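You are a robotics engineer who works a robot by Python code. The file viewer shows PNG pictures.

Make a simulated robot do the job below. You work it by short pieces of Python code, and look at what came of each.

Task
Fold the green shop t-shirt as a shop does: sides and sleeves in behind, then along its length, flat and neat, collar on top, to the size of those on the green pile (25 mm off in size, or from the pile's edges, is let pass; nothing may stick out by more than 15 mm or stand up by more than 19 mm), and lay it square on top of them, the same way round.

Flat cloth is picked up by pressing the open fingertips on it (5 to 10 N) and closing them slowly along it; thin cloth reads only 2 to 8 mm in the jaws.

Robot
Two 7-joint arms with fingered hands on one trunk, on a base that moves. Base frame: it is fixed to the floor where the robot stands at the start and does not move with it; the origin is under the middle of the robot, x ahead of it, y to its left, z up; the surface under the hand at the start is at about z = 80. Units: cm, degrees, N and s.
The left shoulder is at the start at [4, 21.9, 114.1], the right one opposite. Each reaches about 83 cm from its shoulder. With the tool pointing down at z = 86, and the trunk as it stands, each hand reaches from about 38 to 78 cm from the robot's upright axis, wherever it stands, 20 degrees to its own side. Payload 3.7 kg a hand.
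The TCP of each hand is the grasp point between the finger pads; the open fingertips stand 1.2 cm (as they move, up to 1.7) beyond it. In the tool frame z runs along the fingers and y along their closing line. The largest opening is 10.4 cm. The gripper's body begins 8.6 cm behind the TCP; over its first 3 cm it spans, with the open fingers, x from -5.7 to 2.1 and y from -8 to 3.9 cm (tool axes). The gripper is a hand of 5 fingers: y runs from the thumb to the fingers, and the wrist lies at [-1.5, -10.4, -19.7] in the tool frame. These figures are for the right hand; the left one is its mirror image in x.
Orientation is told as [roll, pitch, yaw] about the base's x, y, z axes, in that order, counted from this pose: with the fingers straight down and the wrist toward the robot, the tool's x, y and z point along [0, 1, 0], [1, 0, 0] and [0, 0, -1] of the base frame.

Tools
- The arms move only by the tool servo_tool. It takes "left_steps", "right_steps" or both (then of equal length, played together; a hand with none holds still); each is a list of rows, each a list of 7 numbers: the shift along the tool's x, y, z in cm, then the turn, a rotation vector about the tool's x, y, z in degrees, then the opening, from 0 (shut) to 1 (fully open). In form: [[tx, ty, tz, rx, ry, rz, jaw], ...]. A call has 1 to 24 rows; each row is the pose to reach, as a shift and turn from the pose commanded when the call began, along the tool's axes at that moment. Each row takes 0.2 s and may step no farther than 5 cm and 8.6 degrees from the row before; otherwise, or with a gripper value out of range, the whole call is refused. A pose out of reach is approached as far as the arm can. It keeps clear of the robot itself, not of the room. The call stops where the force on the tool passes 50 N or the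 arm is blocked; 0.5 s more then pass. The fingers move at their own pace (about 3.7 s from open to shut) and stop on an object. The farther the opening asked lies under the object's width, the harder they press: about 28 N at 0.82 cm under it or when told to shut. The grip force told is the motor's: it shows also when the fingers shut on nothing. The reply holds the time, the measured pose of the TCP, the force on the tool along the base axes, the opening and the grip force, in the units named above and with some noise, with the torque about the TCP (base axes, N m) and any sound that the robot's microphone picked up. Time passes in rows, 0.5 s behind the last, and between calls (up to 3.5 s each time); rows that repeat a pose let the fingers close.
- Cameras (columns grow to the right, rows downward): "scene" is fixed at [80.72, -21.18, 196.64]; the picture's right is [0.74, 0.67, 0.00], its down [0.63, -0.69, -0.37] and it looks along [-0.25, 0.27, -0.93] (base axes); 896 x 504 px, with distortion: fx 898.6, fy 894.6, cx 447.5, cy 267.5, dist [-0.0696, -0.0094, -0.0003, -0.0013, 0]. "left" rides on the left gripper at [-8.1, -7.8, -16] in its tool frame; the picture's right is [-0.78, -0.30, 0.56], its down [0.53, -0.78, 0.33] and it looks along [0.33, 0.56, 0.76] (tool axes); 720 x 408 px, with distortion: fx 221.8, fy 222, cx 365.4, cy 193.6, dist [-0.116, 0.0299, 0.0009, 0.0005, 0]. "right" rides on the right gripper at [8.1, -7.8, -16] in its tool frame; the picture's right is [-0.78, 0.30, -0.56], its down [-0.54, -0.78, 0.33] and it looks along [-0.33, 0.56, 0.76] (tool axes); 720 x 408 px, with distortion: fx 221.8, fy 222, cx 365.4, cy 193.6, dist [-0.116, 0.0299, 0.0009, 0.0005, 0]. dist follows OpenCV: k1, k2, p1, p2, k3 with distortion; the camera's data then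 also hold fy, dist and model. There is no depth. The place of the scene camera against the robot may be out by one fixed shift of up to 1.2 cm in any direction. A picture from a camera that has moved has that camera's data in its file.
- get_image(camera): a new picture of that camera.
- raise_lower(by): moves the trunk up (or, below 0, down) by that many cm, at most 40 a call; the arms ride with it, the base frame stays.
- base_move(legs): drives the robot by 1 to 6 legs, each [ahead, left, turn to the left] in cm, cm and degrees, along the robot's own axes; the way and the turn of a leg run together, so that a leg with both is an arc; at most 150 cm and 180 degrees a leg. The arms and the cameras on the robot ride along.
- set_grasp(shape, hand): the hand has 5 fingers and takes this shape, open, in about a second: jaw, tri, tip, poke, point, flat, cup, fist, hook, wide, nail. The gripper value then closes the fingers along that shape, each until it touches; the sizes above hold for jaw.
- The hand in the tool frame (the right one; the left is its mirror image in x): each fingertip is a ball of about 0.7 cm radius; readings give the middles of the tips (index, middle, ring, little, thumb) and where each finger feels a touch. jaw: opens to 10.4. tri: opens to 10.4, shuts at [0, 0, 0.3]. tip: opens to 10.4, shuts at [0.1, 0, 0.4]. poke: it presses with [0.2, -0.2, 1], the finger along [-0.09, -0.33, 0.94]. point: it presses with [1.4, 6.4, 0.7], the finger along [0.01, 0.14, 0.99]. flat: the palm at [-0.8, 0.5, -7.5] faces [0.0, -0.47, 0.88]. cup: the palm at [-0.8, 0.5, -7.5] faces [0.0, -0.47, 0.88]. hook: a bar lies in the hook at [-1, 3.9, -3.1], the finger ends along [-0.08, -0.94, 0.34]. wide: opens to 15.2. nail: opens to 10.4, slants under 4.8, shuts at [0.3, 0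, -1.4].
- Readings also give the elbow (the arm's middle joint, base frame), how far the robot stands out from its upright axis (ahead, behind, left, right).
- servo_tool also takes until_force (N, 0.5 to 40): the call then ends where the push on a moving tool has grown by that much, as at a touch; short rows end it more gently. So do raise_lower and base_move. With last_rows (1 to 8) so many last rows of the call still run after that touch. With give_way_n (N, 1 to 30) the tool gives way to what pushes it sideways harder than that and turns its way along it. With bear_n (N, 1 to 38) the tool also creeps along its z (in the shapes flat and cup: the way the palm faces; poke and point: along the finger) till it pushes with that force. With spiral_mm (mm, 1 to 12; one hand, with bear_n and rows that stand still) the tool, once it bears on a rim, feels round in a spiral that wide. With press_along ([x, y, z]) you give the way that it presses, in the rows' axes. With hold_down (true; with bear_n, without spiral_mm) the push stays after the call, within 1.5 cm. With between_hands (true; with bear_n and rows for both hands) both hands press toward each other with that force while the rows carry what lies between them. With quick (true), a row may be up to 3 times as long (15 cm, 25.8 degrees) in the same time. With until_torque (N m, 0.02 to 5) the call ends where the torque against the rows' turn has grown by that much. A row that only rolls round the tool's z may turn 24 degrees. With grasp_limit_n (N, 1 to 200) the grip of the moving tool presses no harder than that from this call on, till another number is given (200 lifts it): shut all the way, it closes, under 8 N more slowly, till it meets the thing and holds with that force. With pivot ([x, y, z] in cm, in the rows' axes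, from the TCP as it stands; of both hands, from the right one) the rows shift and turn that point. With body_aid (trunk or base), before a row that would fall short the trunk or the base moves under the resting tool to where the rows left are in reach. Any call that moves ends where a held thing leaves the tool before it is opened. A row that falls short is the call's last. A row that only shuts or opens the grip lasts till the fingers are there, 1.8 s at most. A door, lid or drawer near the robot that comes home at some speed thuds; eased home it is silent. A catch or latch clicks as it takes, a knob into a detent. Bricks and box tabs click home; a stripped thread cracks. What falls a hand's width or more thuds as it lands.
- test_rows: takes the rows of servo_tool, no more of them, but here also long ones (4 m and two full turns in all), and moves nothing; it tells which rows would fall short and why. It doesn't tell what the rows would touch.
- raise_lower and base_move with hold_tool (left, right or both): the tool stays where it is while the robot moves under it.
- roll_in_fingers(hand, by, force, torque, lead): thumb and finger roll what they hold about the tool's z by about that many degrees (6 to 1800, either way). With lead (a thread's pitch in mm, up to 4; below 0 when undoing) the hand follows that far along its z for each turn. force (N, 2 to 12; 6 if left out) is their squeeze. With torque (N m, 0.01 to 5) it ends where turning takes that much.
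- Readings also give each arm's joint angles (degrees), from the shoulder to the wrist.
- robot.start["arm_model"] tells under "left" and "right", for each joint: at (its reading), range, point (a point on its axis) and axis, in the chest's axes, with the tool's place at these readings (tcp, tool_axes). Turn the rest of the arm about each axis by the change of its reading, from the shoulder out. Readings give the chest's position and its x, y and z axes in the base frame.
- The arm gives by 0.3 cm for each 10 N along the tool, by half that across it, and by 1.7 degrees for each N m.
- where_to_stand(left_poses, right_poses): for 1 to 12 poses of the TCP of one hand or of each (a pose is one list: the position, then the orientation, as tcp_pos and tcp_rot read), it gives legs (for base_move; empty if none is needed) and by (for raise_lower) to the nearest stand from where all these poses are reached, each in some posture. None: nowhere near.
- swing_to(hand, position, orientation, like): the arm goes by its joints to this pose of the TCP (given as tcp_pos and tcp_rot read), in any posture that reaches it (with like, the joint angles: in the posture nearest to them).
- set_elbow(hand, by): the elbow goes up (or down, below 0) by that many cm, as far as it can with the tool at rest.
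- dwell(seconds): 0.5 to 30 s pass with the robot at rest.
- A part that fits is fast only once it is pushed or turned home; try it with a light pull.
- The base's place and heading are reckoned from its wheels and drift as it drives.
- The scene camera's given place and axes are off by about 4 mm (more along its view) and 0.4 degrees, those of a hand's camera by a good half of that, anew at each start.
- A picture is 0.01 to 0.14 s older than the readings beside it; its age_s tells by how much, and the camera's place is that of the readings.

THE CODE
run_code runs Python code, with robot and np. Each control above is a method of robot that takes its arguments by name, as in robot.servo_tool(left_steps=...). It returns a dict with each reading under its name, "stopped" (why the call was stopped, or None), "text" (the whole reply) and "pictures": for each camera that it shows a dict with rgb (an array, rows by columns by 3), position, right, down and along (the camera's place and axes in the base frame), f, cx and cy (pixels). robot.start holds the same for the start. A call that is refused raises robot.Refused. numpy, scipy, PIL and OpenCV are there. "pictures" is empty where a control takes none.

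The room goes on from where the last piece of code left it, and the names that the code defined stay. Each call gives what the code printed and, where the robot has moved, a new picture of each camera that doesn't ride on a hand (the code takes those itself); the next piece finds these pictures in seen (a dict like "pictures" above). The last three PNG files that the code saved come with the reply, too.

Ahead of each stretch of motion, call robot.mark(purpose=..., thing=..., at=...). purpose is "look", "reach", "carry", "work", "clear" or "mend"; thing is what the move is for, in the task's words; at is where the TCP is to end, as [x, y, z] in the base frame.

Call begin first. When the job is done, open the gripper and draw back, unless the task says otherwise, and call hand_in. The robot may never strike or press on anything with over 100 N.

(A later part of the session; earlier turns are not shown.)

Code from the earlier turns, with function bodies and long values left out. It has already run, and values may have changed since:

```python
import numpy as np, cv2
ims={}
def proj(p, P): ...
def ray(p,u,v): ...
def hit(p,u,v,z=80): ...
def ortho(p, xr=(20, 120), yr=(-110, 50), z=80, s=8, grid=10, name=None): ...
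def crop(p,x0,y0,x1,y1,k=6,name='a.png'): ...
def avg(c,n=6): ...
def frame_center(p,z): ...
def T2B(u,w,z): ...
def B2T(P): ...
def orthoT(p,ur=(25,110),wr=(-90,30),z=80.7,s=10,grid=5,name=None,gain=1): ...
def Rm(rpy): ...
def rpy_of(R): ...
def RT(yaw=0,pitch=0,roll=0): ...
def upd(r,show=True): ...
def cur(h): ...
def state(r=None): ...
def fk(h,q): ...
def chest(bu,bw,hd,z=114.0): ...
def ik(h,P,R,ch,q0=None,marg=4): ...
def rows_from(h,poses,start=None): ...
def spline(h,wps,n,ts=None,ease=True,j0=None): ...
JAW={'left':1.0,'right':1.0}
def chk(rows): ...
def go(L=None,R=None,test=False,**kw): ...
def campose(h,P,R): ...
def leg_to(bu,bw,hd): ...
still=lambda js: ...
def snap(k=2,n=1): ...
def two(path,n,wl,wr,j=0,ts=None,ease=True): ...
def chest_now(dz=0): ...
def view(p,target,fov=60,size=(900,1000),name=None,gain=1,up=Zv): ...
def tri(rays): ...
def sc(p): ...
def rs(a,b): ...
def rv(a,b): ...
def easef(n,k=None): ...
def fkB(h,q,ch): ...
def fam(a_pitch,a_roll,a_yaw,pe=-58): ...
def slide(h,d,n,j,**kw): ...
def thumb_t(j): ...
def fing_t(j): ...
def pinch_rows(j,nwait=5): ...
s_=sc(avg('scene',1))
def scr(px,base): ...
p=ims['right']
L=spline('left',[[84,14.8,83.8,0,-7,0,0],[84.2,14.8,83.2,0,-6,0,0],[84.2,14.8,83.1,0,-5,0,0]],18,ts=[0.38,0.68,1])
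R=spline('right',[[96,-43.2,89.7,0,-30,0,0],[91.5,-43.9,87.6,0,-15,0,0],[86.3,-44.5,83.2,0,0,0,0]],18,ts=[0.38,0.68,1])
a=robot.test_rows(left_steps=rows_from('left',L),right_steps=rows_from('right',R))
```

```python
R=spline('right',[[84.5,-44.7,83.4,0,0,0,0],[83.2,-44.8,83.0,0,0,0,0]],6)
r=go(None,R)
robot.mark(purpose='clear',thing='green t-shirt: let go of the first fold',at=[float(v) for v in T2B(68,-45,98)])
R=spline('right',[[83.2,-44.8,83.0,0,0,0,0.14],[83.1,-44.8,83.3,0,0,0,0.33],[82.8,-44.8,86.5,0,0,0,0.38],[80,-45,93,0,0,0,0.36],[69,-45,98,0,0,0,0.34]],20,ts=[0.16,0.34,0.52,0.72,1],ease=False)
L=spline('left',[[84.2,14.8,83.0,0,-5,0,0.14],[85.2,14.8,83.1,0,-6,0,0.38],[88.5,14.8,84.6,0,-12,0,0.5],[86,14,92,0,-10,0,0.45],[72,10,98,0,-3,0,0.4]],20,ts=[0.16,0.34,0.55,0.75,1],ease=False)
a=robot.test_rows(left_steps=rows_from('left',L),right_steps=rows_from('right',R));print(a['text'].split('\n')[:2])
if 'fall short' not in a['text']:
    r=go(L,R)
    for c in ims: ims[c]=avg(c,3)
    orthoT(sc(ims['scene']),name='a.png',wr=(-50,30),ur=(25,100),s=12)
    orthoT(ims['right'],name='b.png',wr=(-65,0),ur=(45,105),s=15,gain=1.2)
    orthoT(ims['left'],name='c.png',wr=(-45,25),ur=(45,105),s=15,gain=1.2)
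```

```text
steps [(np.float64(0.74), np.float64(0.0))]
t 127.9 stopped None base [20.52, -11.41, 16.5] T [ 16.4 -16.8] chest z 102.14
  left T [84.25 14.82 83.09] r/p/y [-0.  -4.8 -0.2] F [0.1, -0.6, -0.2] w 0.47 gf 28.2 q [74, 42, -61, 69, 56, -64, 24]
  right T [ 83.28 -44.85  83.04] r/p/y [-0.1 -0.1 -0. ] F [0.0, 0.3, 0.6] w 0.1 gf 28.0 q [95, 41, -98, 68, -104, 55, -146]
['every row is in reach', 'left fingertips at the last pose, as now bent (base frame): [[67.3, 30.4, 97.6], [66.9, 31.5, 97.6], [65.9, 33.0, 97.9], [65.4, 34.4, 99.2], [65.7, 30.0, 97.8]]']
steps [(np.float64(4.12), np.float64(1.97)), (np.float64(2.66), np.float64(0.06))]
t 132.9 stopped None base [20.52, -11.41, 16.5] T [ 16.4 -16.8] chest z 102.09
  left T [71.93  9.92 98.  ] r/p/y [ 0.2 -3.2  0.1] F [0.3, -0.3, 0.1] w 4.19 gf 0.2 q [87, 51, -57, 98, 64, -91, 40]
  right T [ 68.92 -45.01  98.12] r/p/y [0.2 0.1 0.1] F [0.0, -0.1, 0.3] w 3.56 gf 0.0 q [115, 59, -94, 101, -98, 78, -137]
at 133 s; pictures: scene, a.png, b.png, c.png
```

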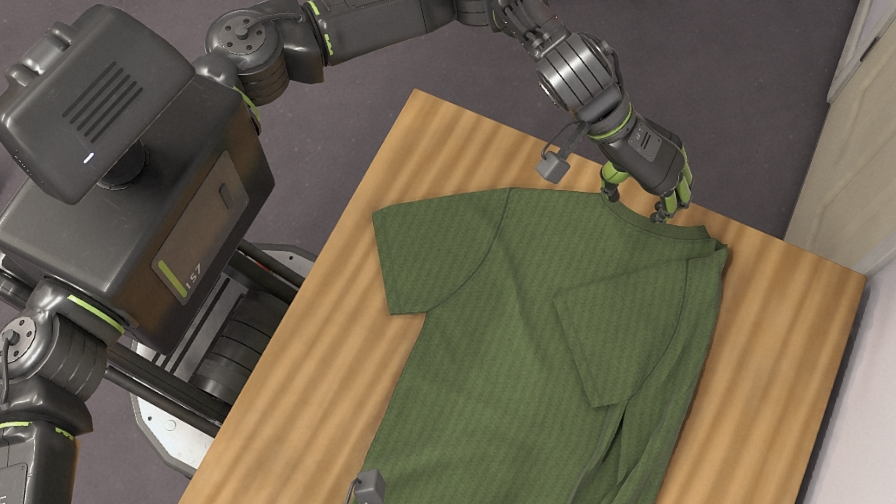

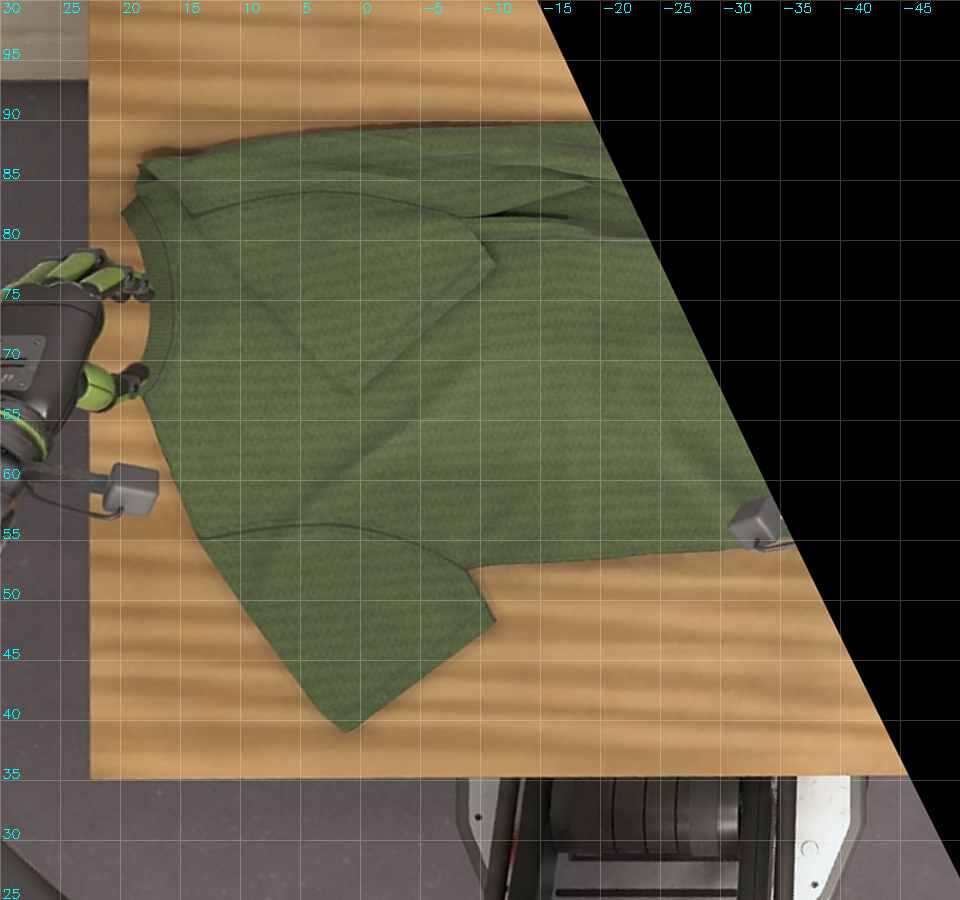

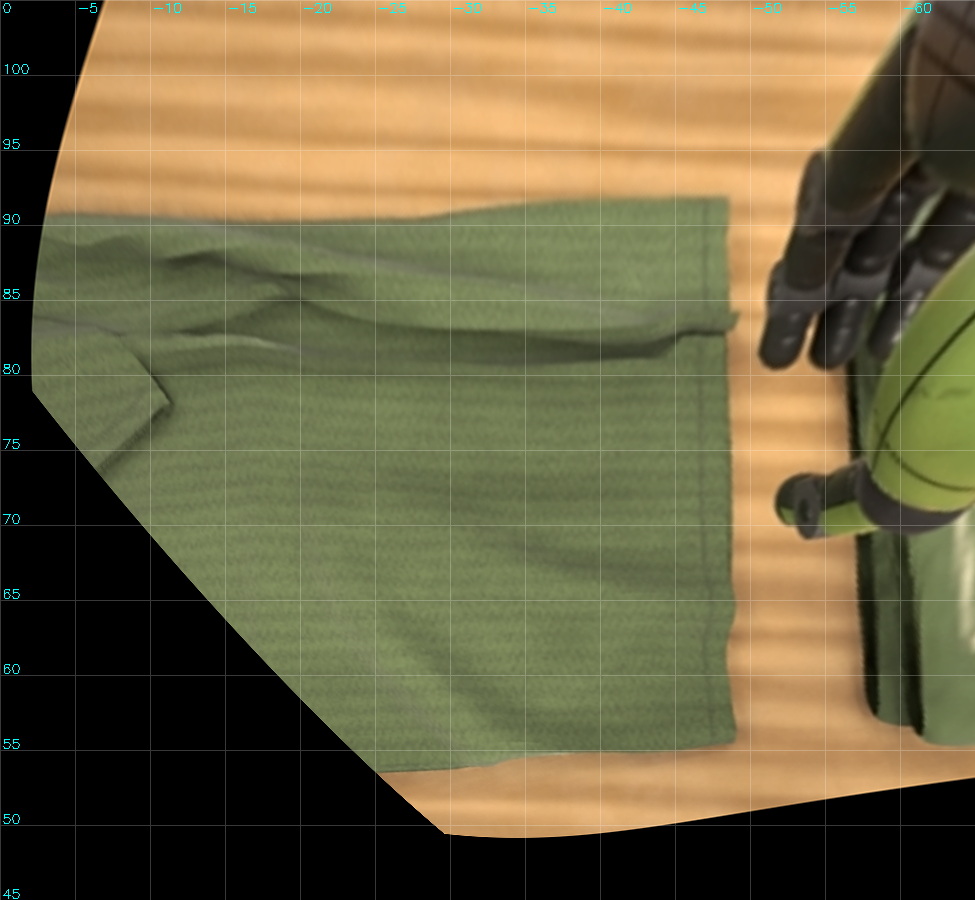

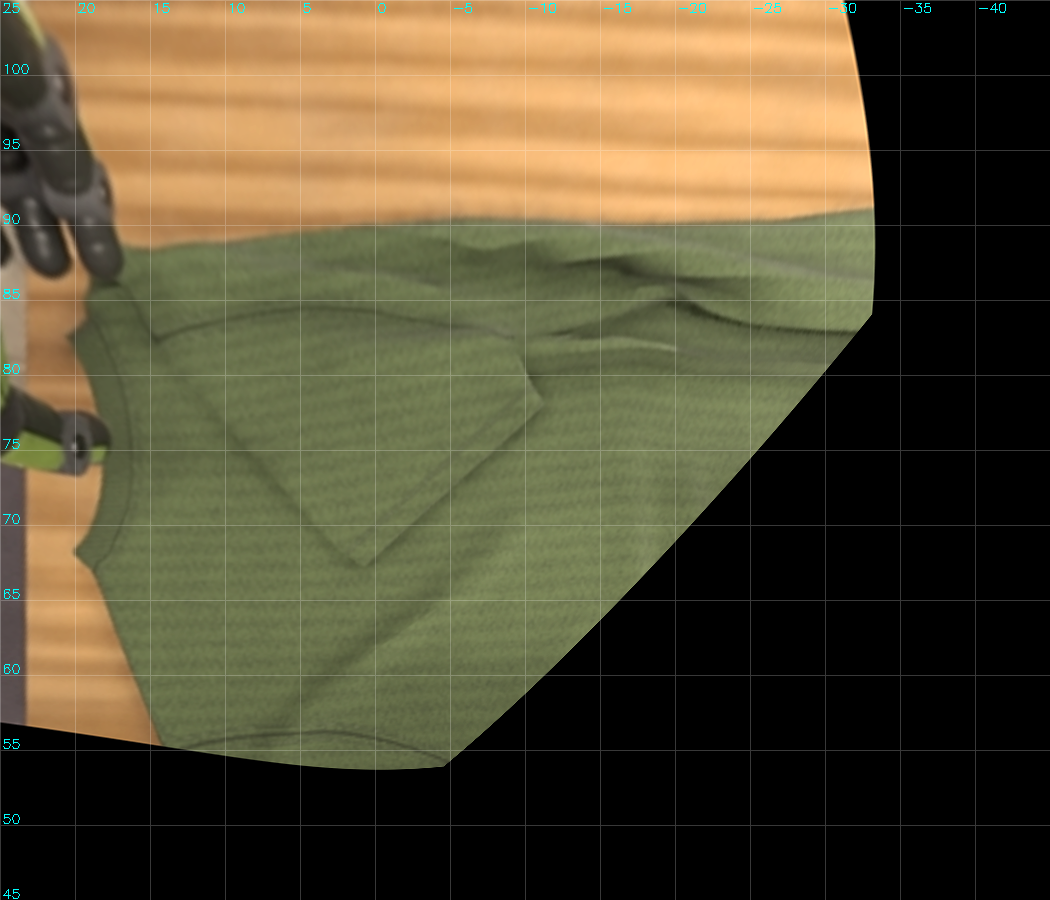

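```python
robot.mark(purpose='reach',thing='green t-shirt, near sleeve and hem corner',at=[float(v) for v in T2B(58.3,-45,82)])
r=upd(robot.base_move(legs=[leg_to(-5,-20,0)]))
L=spline('left',[[43.3,1,88,0,0,0,0.36]],8)
R=spline('right',[[58.2,-45,88,0,0,0,0.33]],8)
a=robot.test_rows(left_steps=rows_from('left',L),right_steps=rows_from('right',R));print(a['text'].split('\n')[:2])
if 'fall short' not in a['text']:
    r=go(L,R)
    for c in ims: ims[c]=avg(c,3)
    orthoT(ims['right'],name='b.png',wr=(-55,-30),ur=(48,70),s=36,gain=1.3,grid=1)
    orthoT(ims['left'],name='c.png',wr=(-14,16),ur=(33,58),s=32,gain=1.3,grid=1)
    V=view(ims['right'],T2B(84,-22,81),50,size=(1400,700),name='a.png',gain=1.4)
```

```text
t 135.0 stopped None base [1.05, -20.38, 16.1] T [ -4.8 -19.8] chest z 102.07
  left T [50.58  6.69 98.06] r/p/y [ 0.2 -3.3 -0.1] F [0.3, -0.2, 0.1] w 4.19 gf 0.1 q [87, 51, -57, 99, 64, -91, 40]
  right T [ 47.39 -48.28  98.19] r/p/y [ 0.2  0.  -0.1] F [0.0, -0.3, 0.5] w 3.56 gf 0.0 q [115, 59, -94, 101, -98, 78, -137]
['every row is in reach', 'left fingertips at the last pose, as now bent (base frame): [[44.2, 13.6, 87.5], [43.7, 15.3, 87.5], [43.3, 16.9, 87.8], [43.1, 18.4, 89.1], [38.5, 12.6, 87.6]]']
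steps [(np.float64(2.44), np.float64(0.59)), (np.float64(2.72), np.float64(0.04))]
t 137.8 stopped None base [1.05, -20.38, 16.1] T [ -4.8 -19.8] chest z 102.08
  left T [43.44  1.04 87.98] r/p/y [-0.1  0.2 -0. ] F [0.4, -0.2, 0.1] w 3.93 gf 0.1 q [75, 54, -60, 120, 58, -92, 58]
  right T [ 58.4  -45.01  87.84] r/p/y [ 0.2  0.2 -0.2] F [-0.1, -0.1, 0.4] w 3.51 gf 0.1 q [101, 43, -97, 80, -106, 63, -139]
at 138 s; pictures: scene, b.png, c.png, a.png
```

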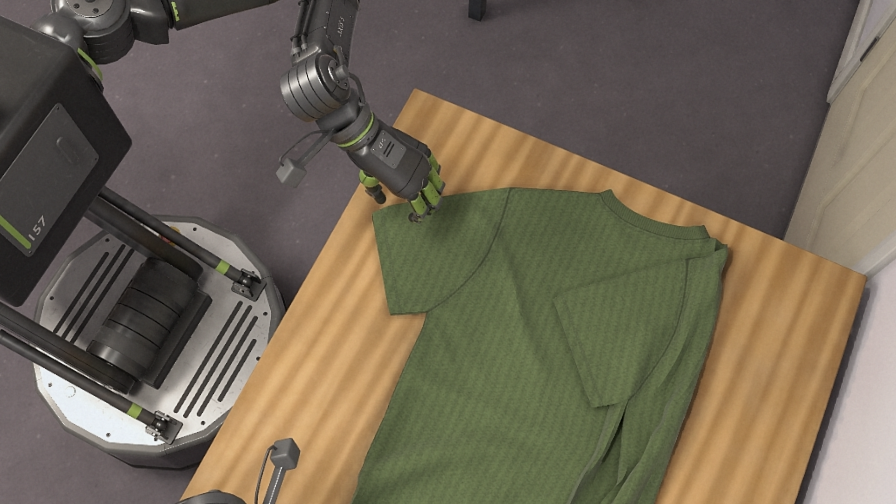

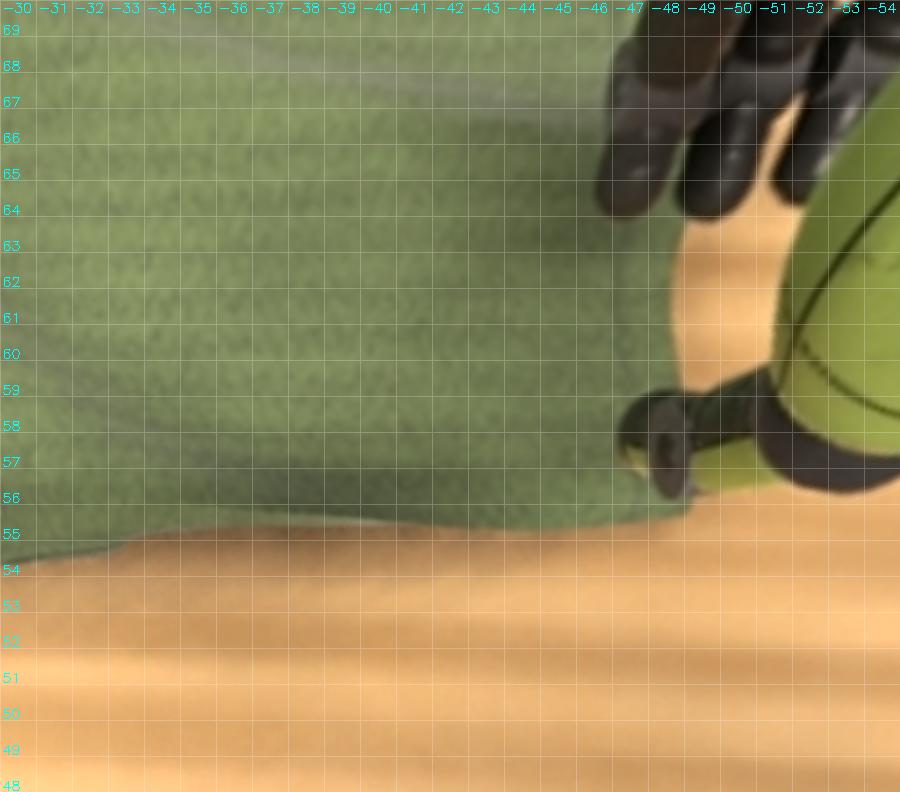

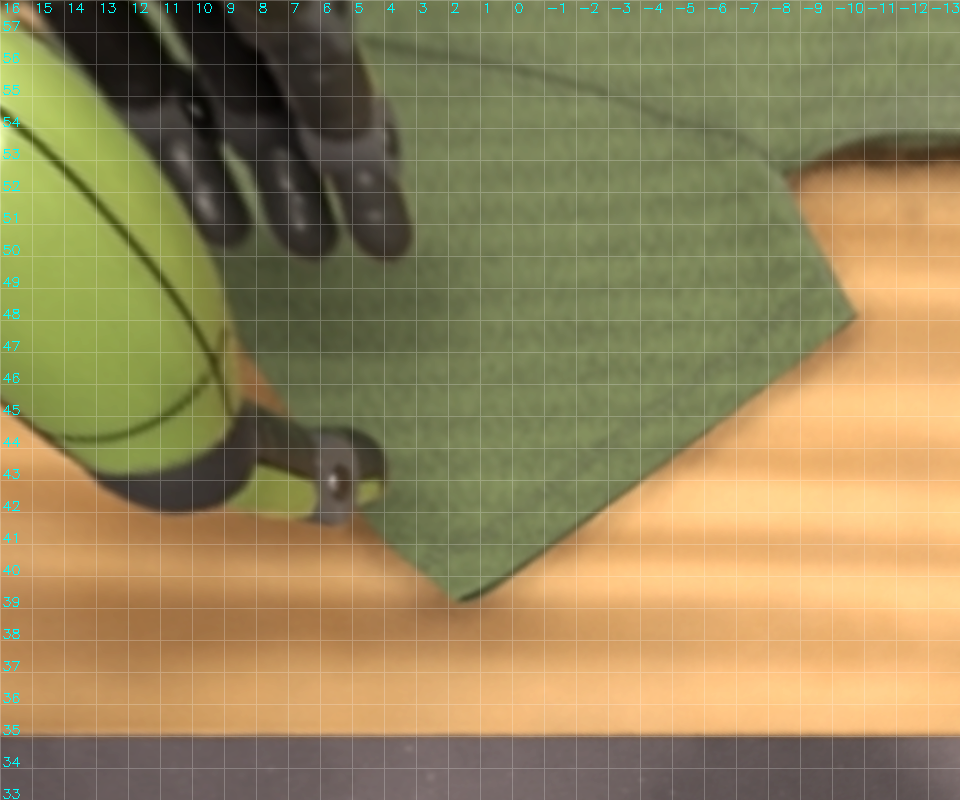

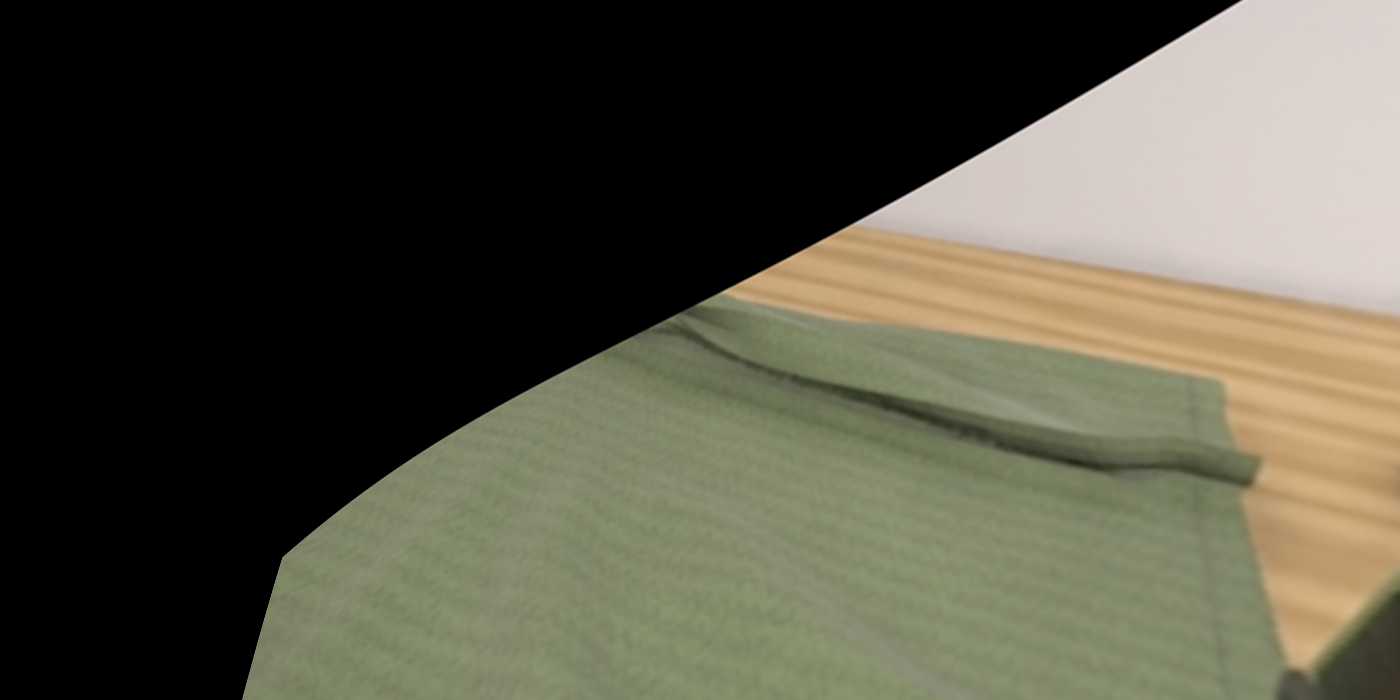

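```python
L=spline('left',[[43.6,1.3,82.0,0,0,0,0.36]],6)
R=spline('right',[[58.3,-44.8,82.2,0,0,0,0.33]],6)
r=go(L,R)
n=9
jl=[0.36]*4+list(np.linspace(0.36,0,n+1)[1:])+[0,0];jr=[0.33]*4+list(np.linspace(0.33,0,n+1)[1:])+[0,0]
r=upd(robot.servo_tool(left_steps=still(jl),right_steps=still(jr),bear_n=7));JAW.update(left=0,right=0)
robot.mark(purpose='work',thing='green t-shirt: draw the body flat',at=[float(v) for v in T2B(52,-45.3,83.2)])
L=spline('left',[[42.8,1.4,83,0,0,0,0],[40,1.6,83,0,0,0,0]],8,ts=[0.3,1])
R=spline('right',[[57,-44.9,83.2,0,0,0,0],[52.5,-45.4,83.2,0,0,0,0]],8,ts=[0.3,1])
r=go(L,R)
snap(n=2)
orthoT(sc(avg('scene',2)),name='a.png',wr=(-50,30),ur=(25,100),s=12)
```

```text
steps [(np.float64(1.43), np.float64(0.05)), (np.float64(1.34), np.float64(0.08))]
t 139.4 stopped None base [1.05, -20.38, 16.1] T [ -4.8 -19.8] chest z 102.11
  left T [43.59  1.27 81.97] r/p/y [ 0.2 -0.1 -0. ] F [0.4, -0.2, 0.1] w 3.93 gf 0.0 q [69, 56, -65, 121, 51, -84, 61]
  right T [ 58.24 -44.75  82.23] r/p/y [-0.2 -0.1  0.2] F [-0.1, -0.2, 0.2] w 3.51 gf 0.0 q [96, 44, -100, 82, -110, 57, -134]
t 144.3 stopped None base [1.04, -20.38, 16.1] T [ -4.8 -19.8] chest z 102.12
  left T [43.63  1.4  81.18] r/p/y [ 0.  -0.6  0.1] F [-0.5, 0.3, 6.9] w 0.88 gf 28.1 q [67, 56, -65, 121, 49, -83, 61]
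  right T [ 58.31 -44.67  81.67] r/p/y [-0.1 -0.5  0.2] F [-0.6, 1.2, 5.5] w 0.42 gf 28.0 q [95, 43, -100, 81, -111, 56, -134]
steps [(np.float64(0.94), np.float64(0.3)), (np.float64(1.19), np.float64(0.27))]
t 146.3 stopped None base [1.04, -20.38, 16.1] T [ -4.8 -19.8] chest z 102.12
  left T [40.06  1.55 82.65] r/p/y [0.3 0.4 0.1] F [0.7, -0.2, -0.2] w 0.57 gf 27.7 q [68, 59, -64, 128, 52, -87, 64]
  right T [ 52.52 -45.57  82.79] r/p/y [-0.1  0.3 -0. ] F [0.3, 0.0, 0.2] w 0.26 gf 28.1 q [98, 53, -100, 97, -114, 61, -128]
at 147 s; pictures: scene, left.png, right.png, a.png
```

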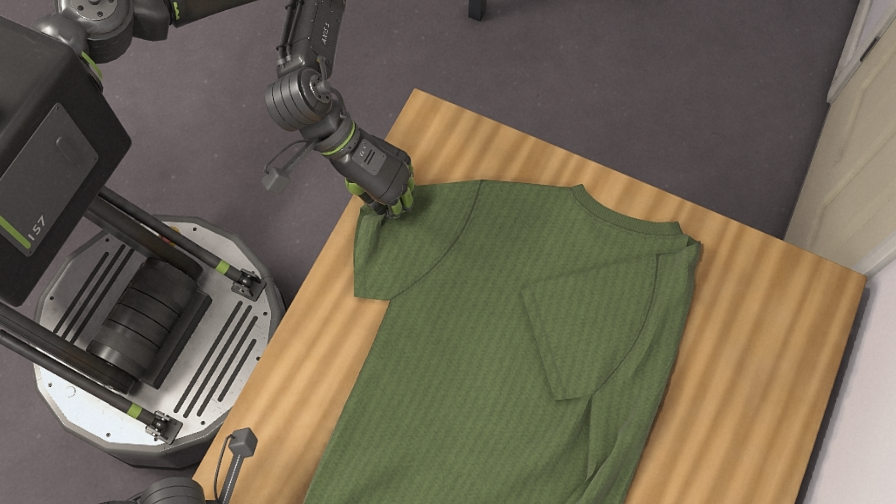

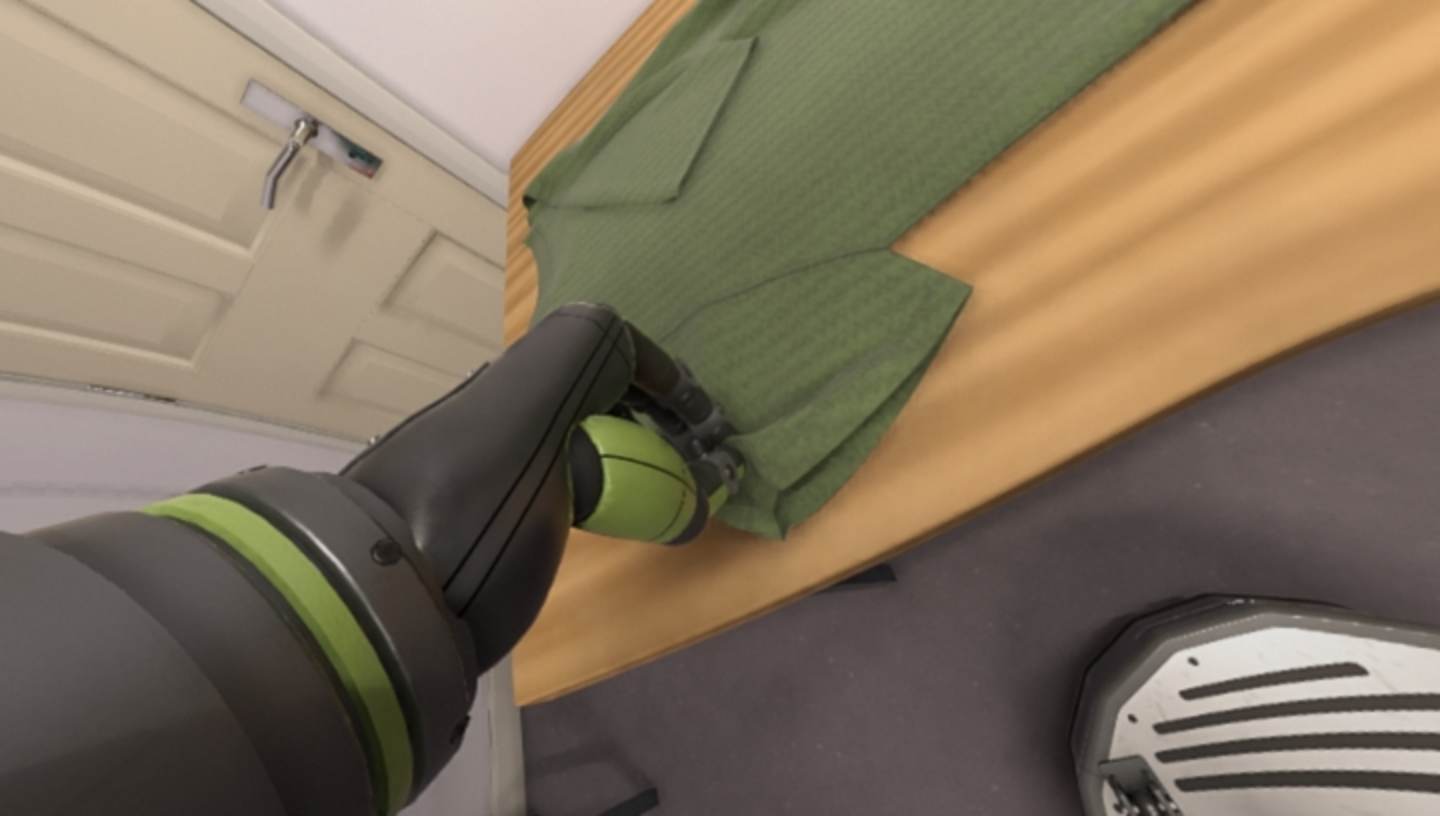

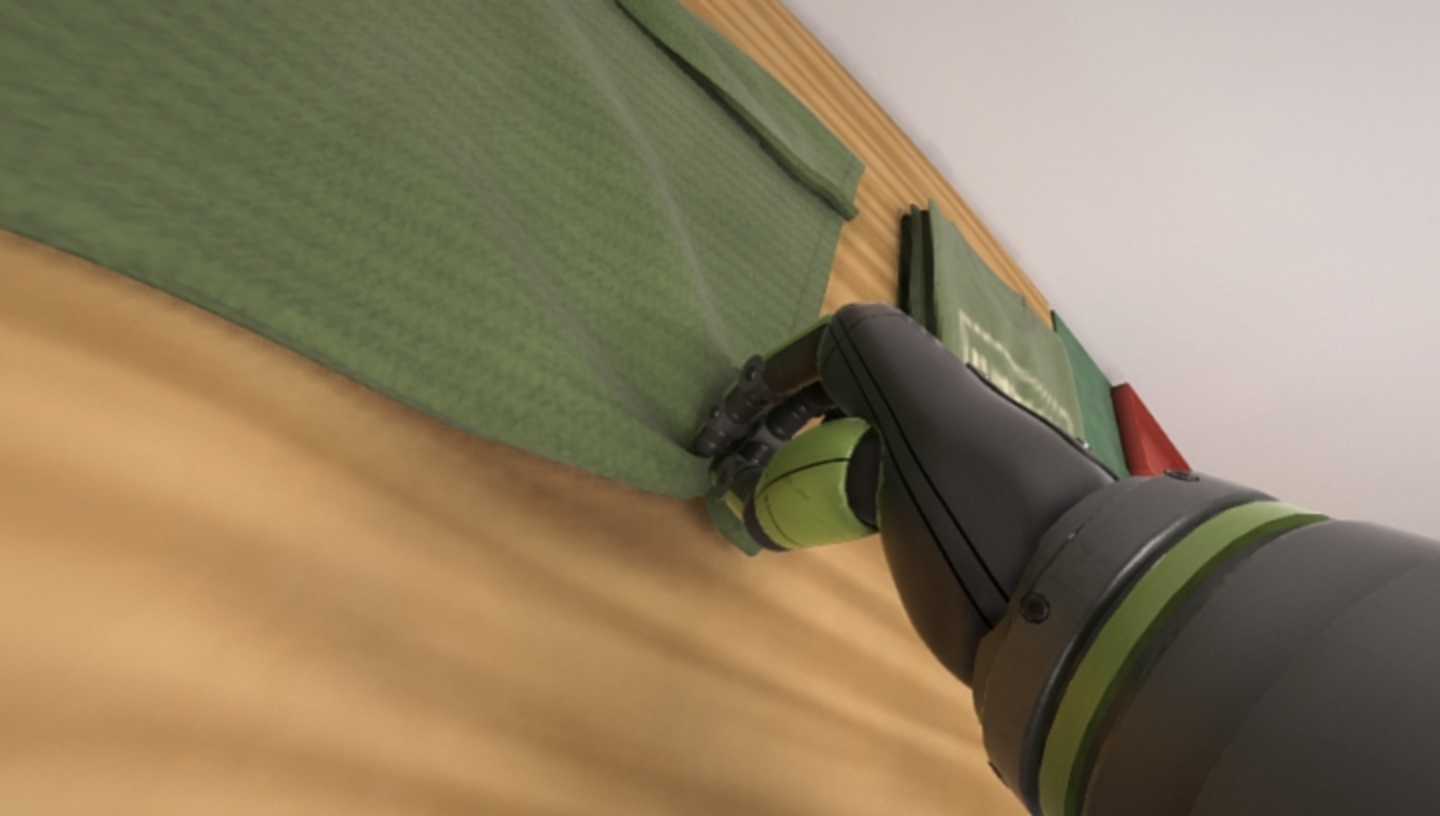

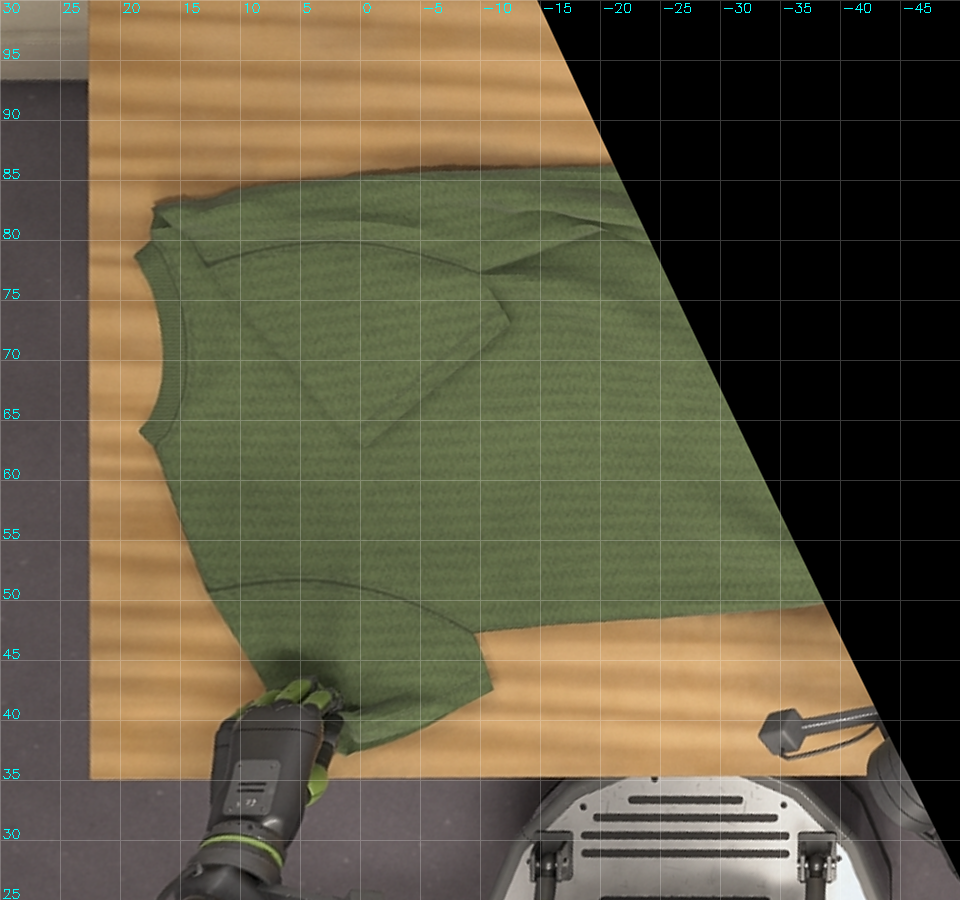

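```python
L=spline('left',[[35.3,1.9,82.7,0,0,0,0]],9)
R=spline('right',[[44.3,-46.2,82.8,0,0,0,0]],9)
a=robot.test_rows(left_steps=rows_from('left',L),right_steps=rows_from('right',R));print(a['text'].split('\n')[:2])
if 'fall short' not in a['text']:
    r=go(L,R)
    snap(n=3)
    orthoT(sc(avg('scene',2)),name='left.png',wr=(-50,30),ur=(25,100),s=12)
    orthoT(ims['right'],name='a.png',wr=(-60,-10),ur=(36,90),z=80.9,s=18,gain=1.3)
```

```text
['every row is in reach', 'left fingertips at the last pose, as now bent (base frame): [[34.4, 12.1, 82.2], [33.7, 13.2, 82.3], [33.0, 14.7, 82.5], [32.8, 16.2, 83.8], [33.3, 11.9, 82.7]]']
steps [(np.float64(0.76), np.float64(0.08)), (np.float64(1.31), np.float64(0.05))]
t 149.0 stopped None base [1.05, -20.38, 16.1] T [ -4.8 -19.8] chest z 102.12
  left T [35.23  1.89 82.72] r/p/y [-0.1  0.2 -0. ] F [0.6, -0.3, -0.1] w 0.34 gf 28.2 q [66, 64, -62, 138, 53, -88, 68]
  right T [ 44.29 -46.16  82.81] r/p/y [-0.2  0.2 -0. ] F [0.1, 0.2, 0.3] w 0.26 gf 27.8 q [99, 64, -100, 117, -119, 66, -120]
at 149 s; pictures: scene, right.png, left.png, a.png
```

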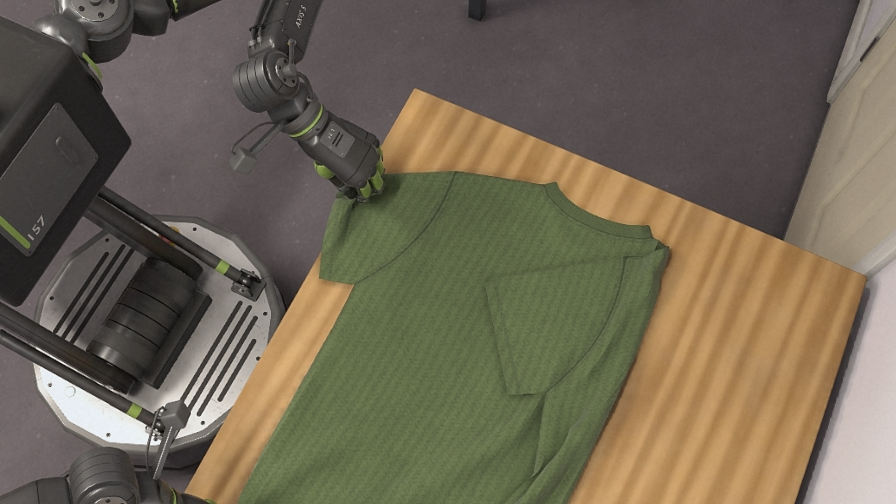

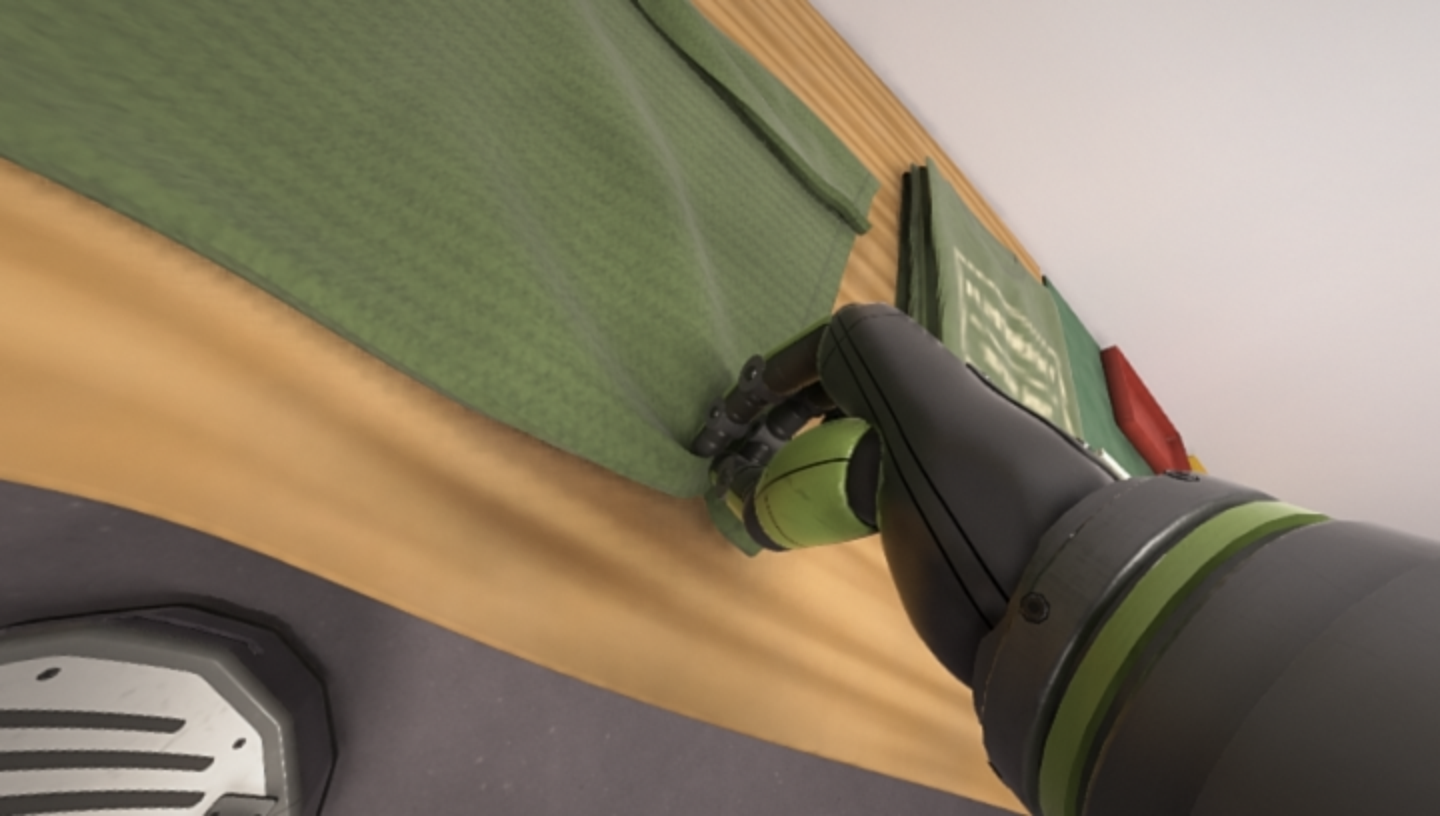

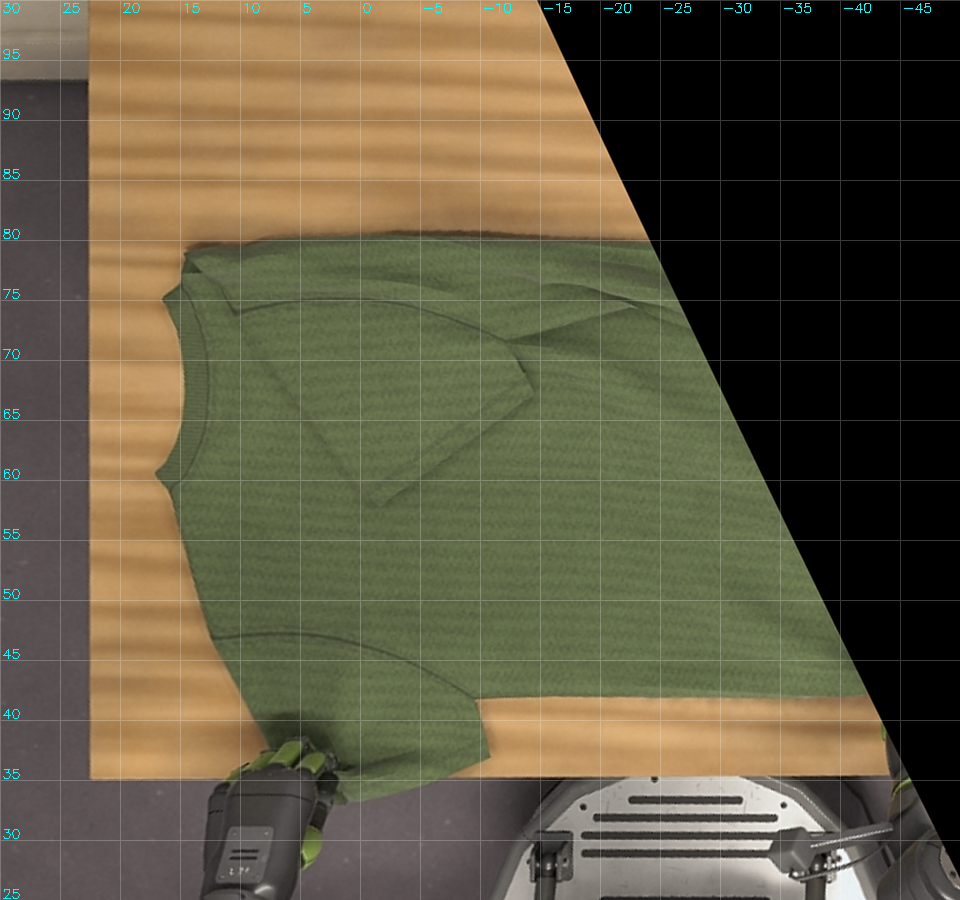

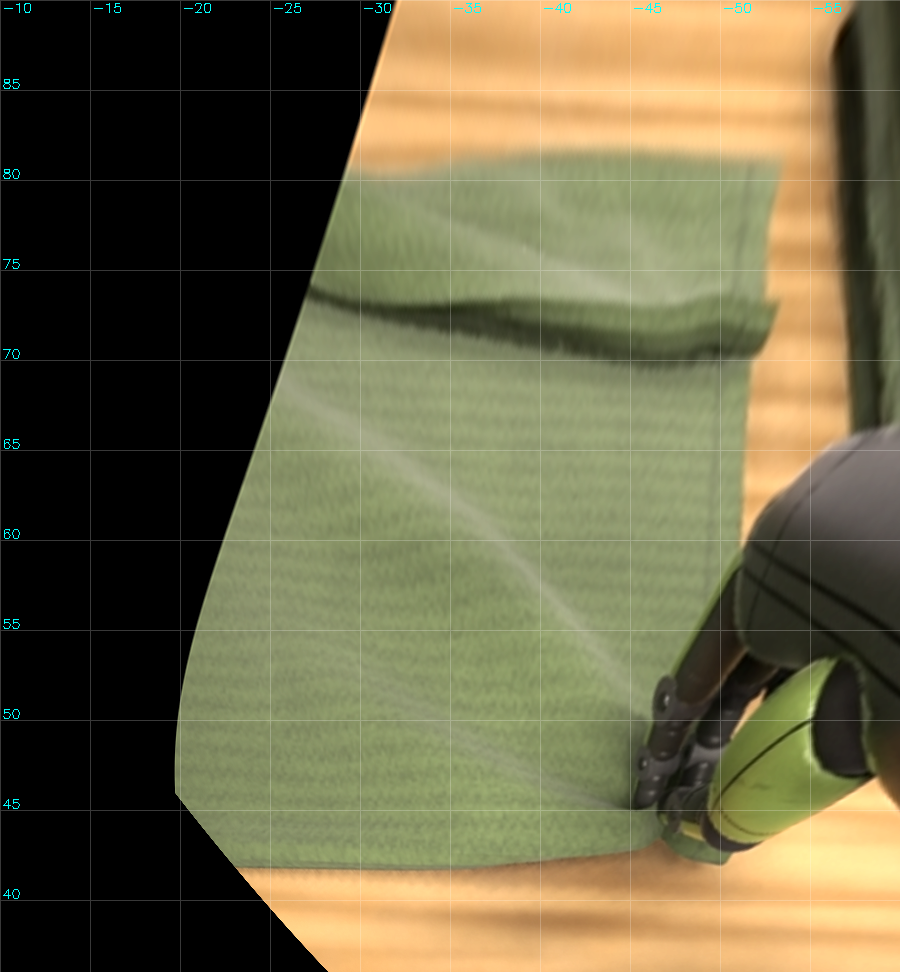

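```python
pl=B2T(cur('left')[0]);pr=B2T(cur('right')[0])
def arc(p0,u1,z1,hh,n,pe=0):
    out=[]
    for x in easef(n):
        a=np.pi*x
        u=p0[0]+(u1-p0[0])*(0.7*(1-np.cos(a))/2+0.3*x)
        z=p0[2]+(z1-p0[2])*x+hh*np.sin(a)
        out.append((T2B(u,p0[1],z),RT(0,pe*x),0))
    return out
L=arc(pl,66.8,83.6,12.5,20);R=arc(pr,57.8,83.3,5.8,20)
a=robot.test_rows(left_steps=rows_from('left',L),right_steps=rows_from('right',R));print(a['text'].split('\n')[:2])
if 'fall short' not in a['text']:
    robot.mark(purpose='work',thing='green t-shirt: fold the second side and sleeve in',at=[float(v) for v in L[-1][0]])
    r=go(L,R)
    snap(n=3)
    orthoT(sc(avg('scene',2)),name='a.png',wr=(-50,30),ur=(25,100),s=12)
```

```text
['every row is in reach', 'left fingertips at the last pose, as now bent (base frame): [[64.8, 21.0, 83.2], [63.9, 22.1, 83.3], [63.2, 23.6, 83.5], [63.0, 25.1, 84.8], [63.7, 20.8, 83.7]]']
steps [(np.float64(2.62), np.float64(0.22)), (np.float64(1.17), np.float64(0.28))]
t 153.6 stopped None base [1.05, -20.38, 16.1] T [ -4.8 -19.8] chest z 102.12
  left T [66.87  1.78 83.55] r/p/y [-0.1 -0.2  0.1] F [0.2, -0.6, 0.1] w 0.34 gf 28.1 q [81, 24, -65, 51, 54, -67, 25]
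  right T [ 57.77 -46.18  83.39] r/p/y [0.2 0.  0.1] F [-0.3, -0.1, 0.4] w 0.23 gf 28.1 q [97, 46, -99, 83, -109, 58, -136]
at 154 s; pictures: scene, left.png, right.png, a.png
```

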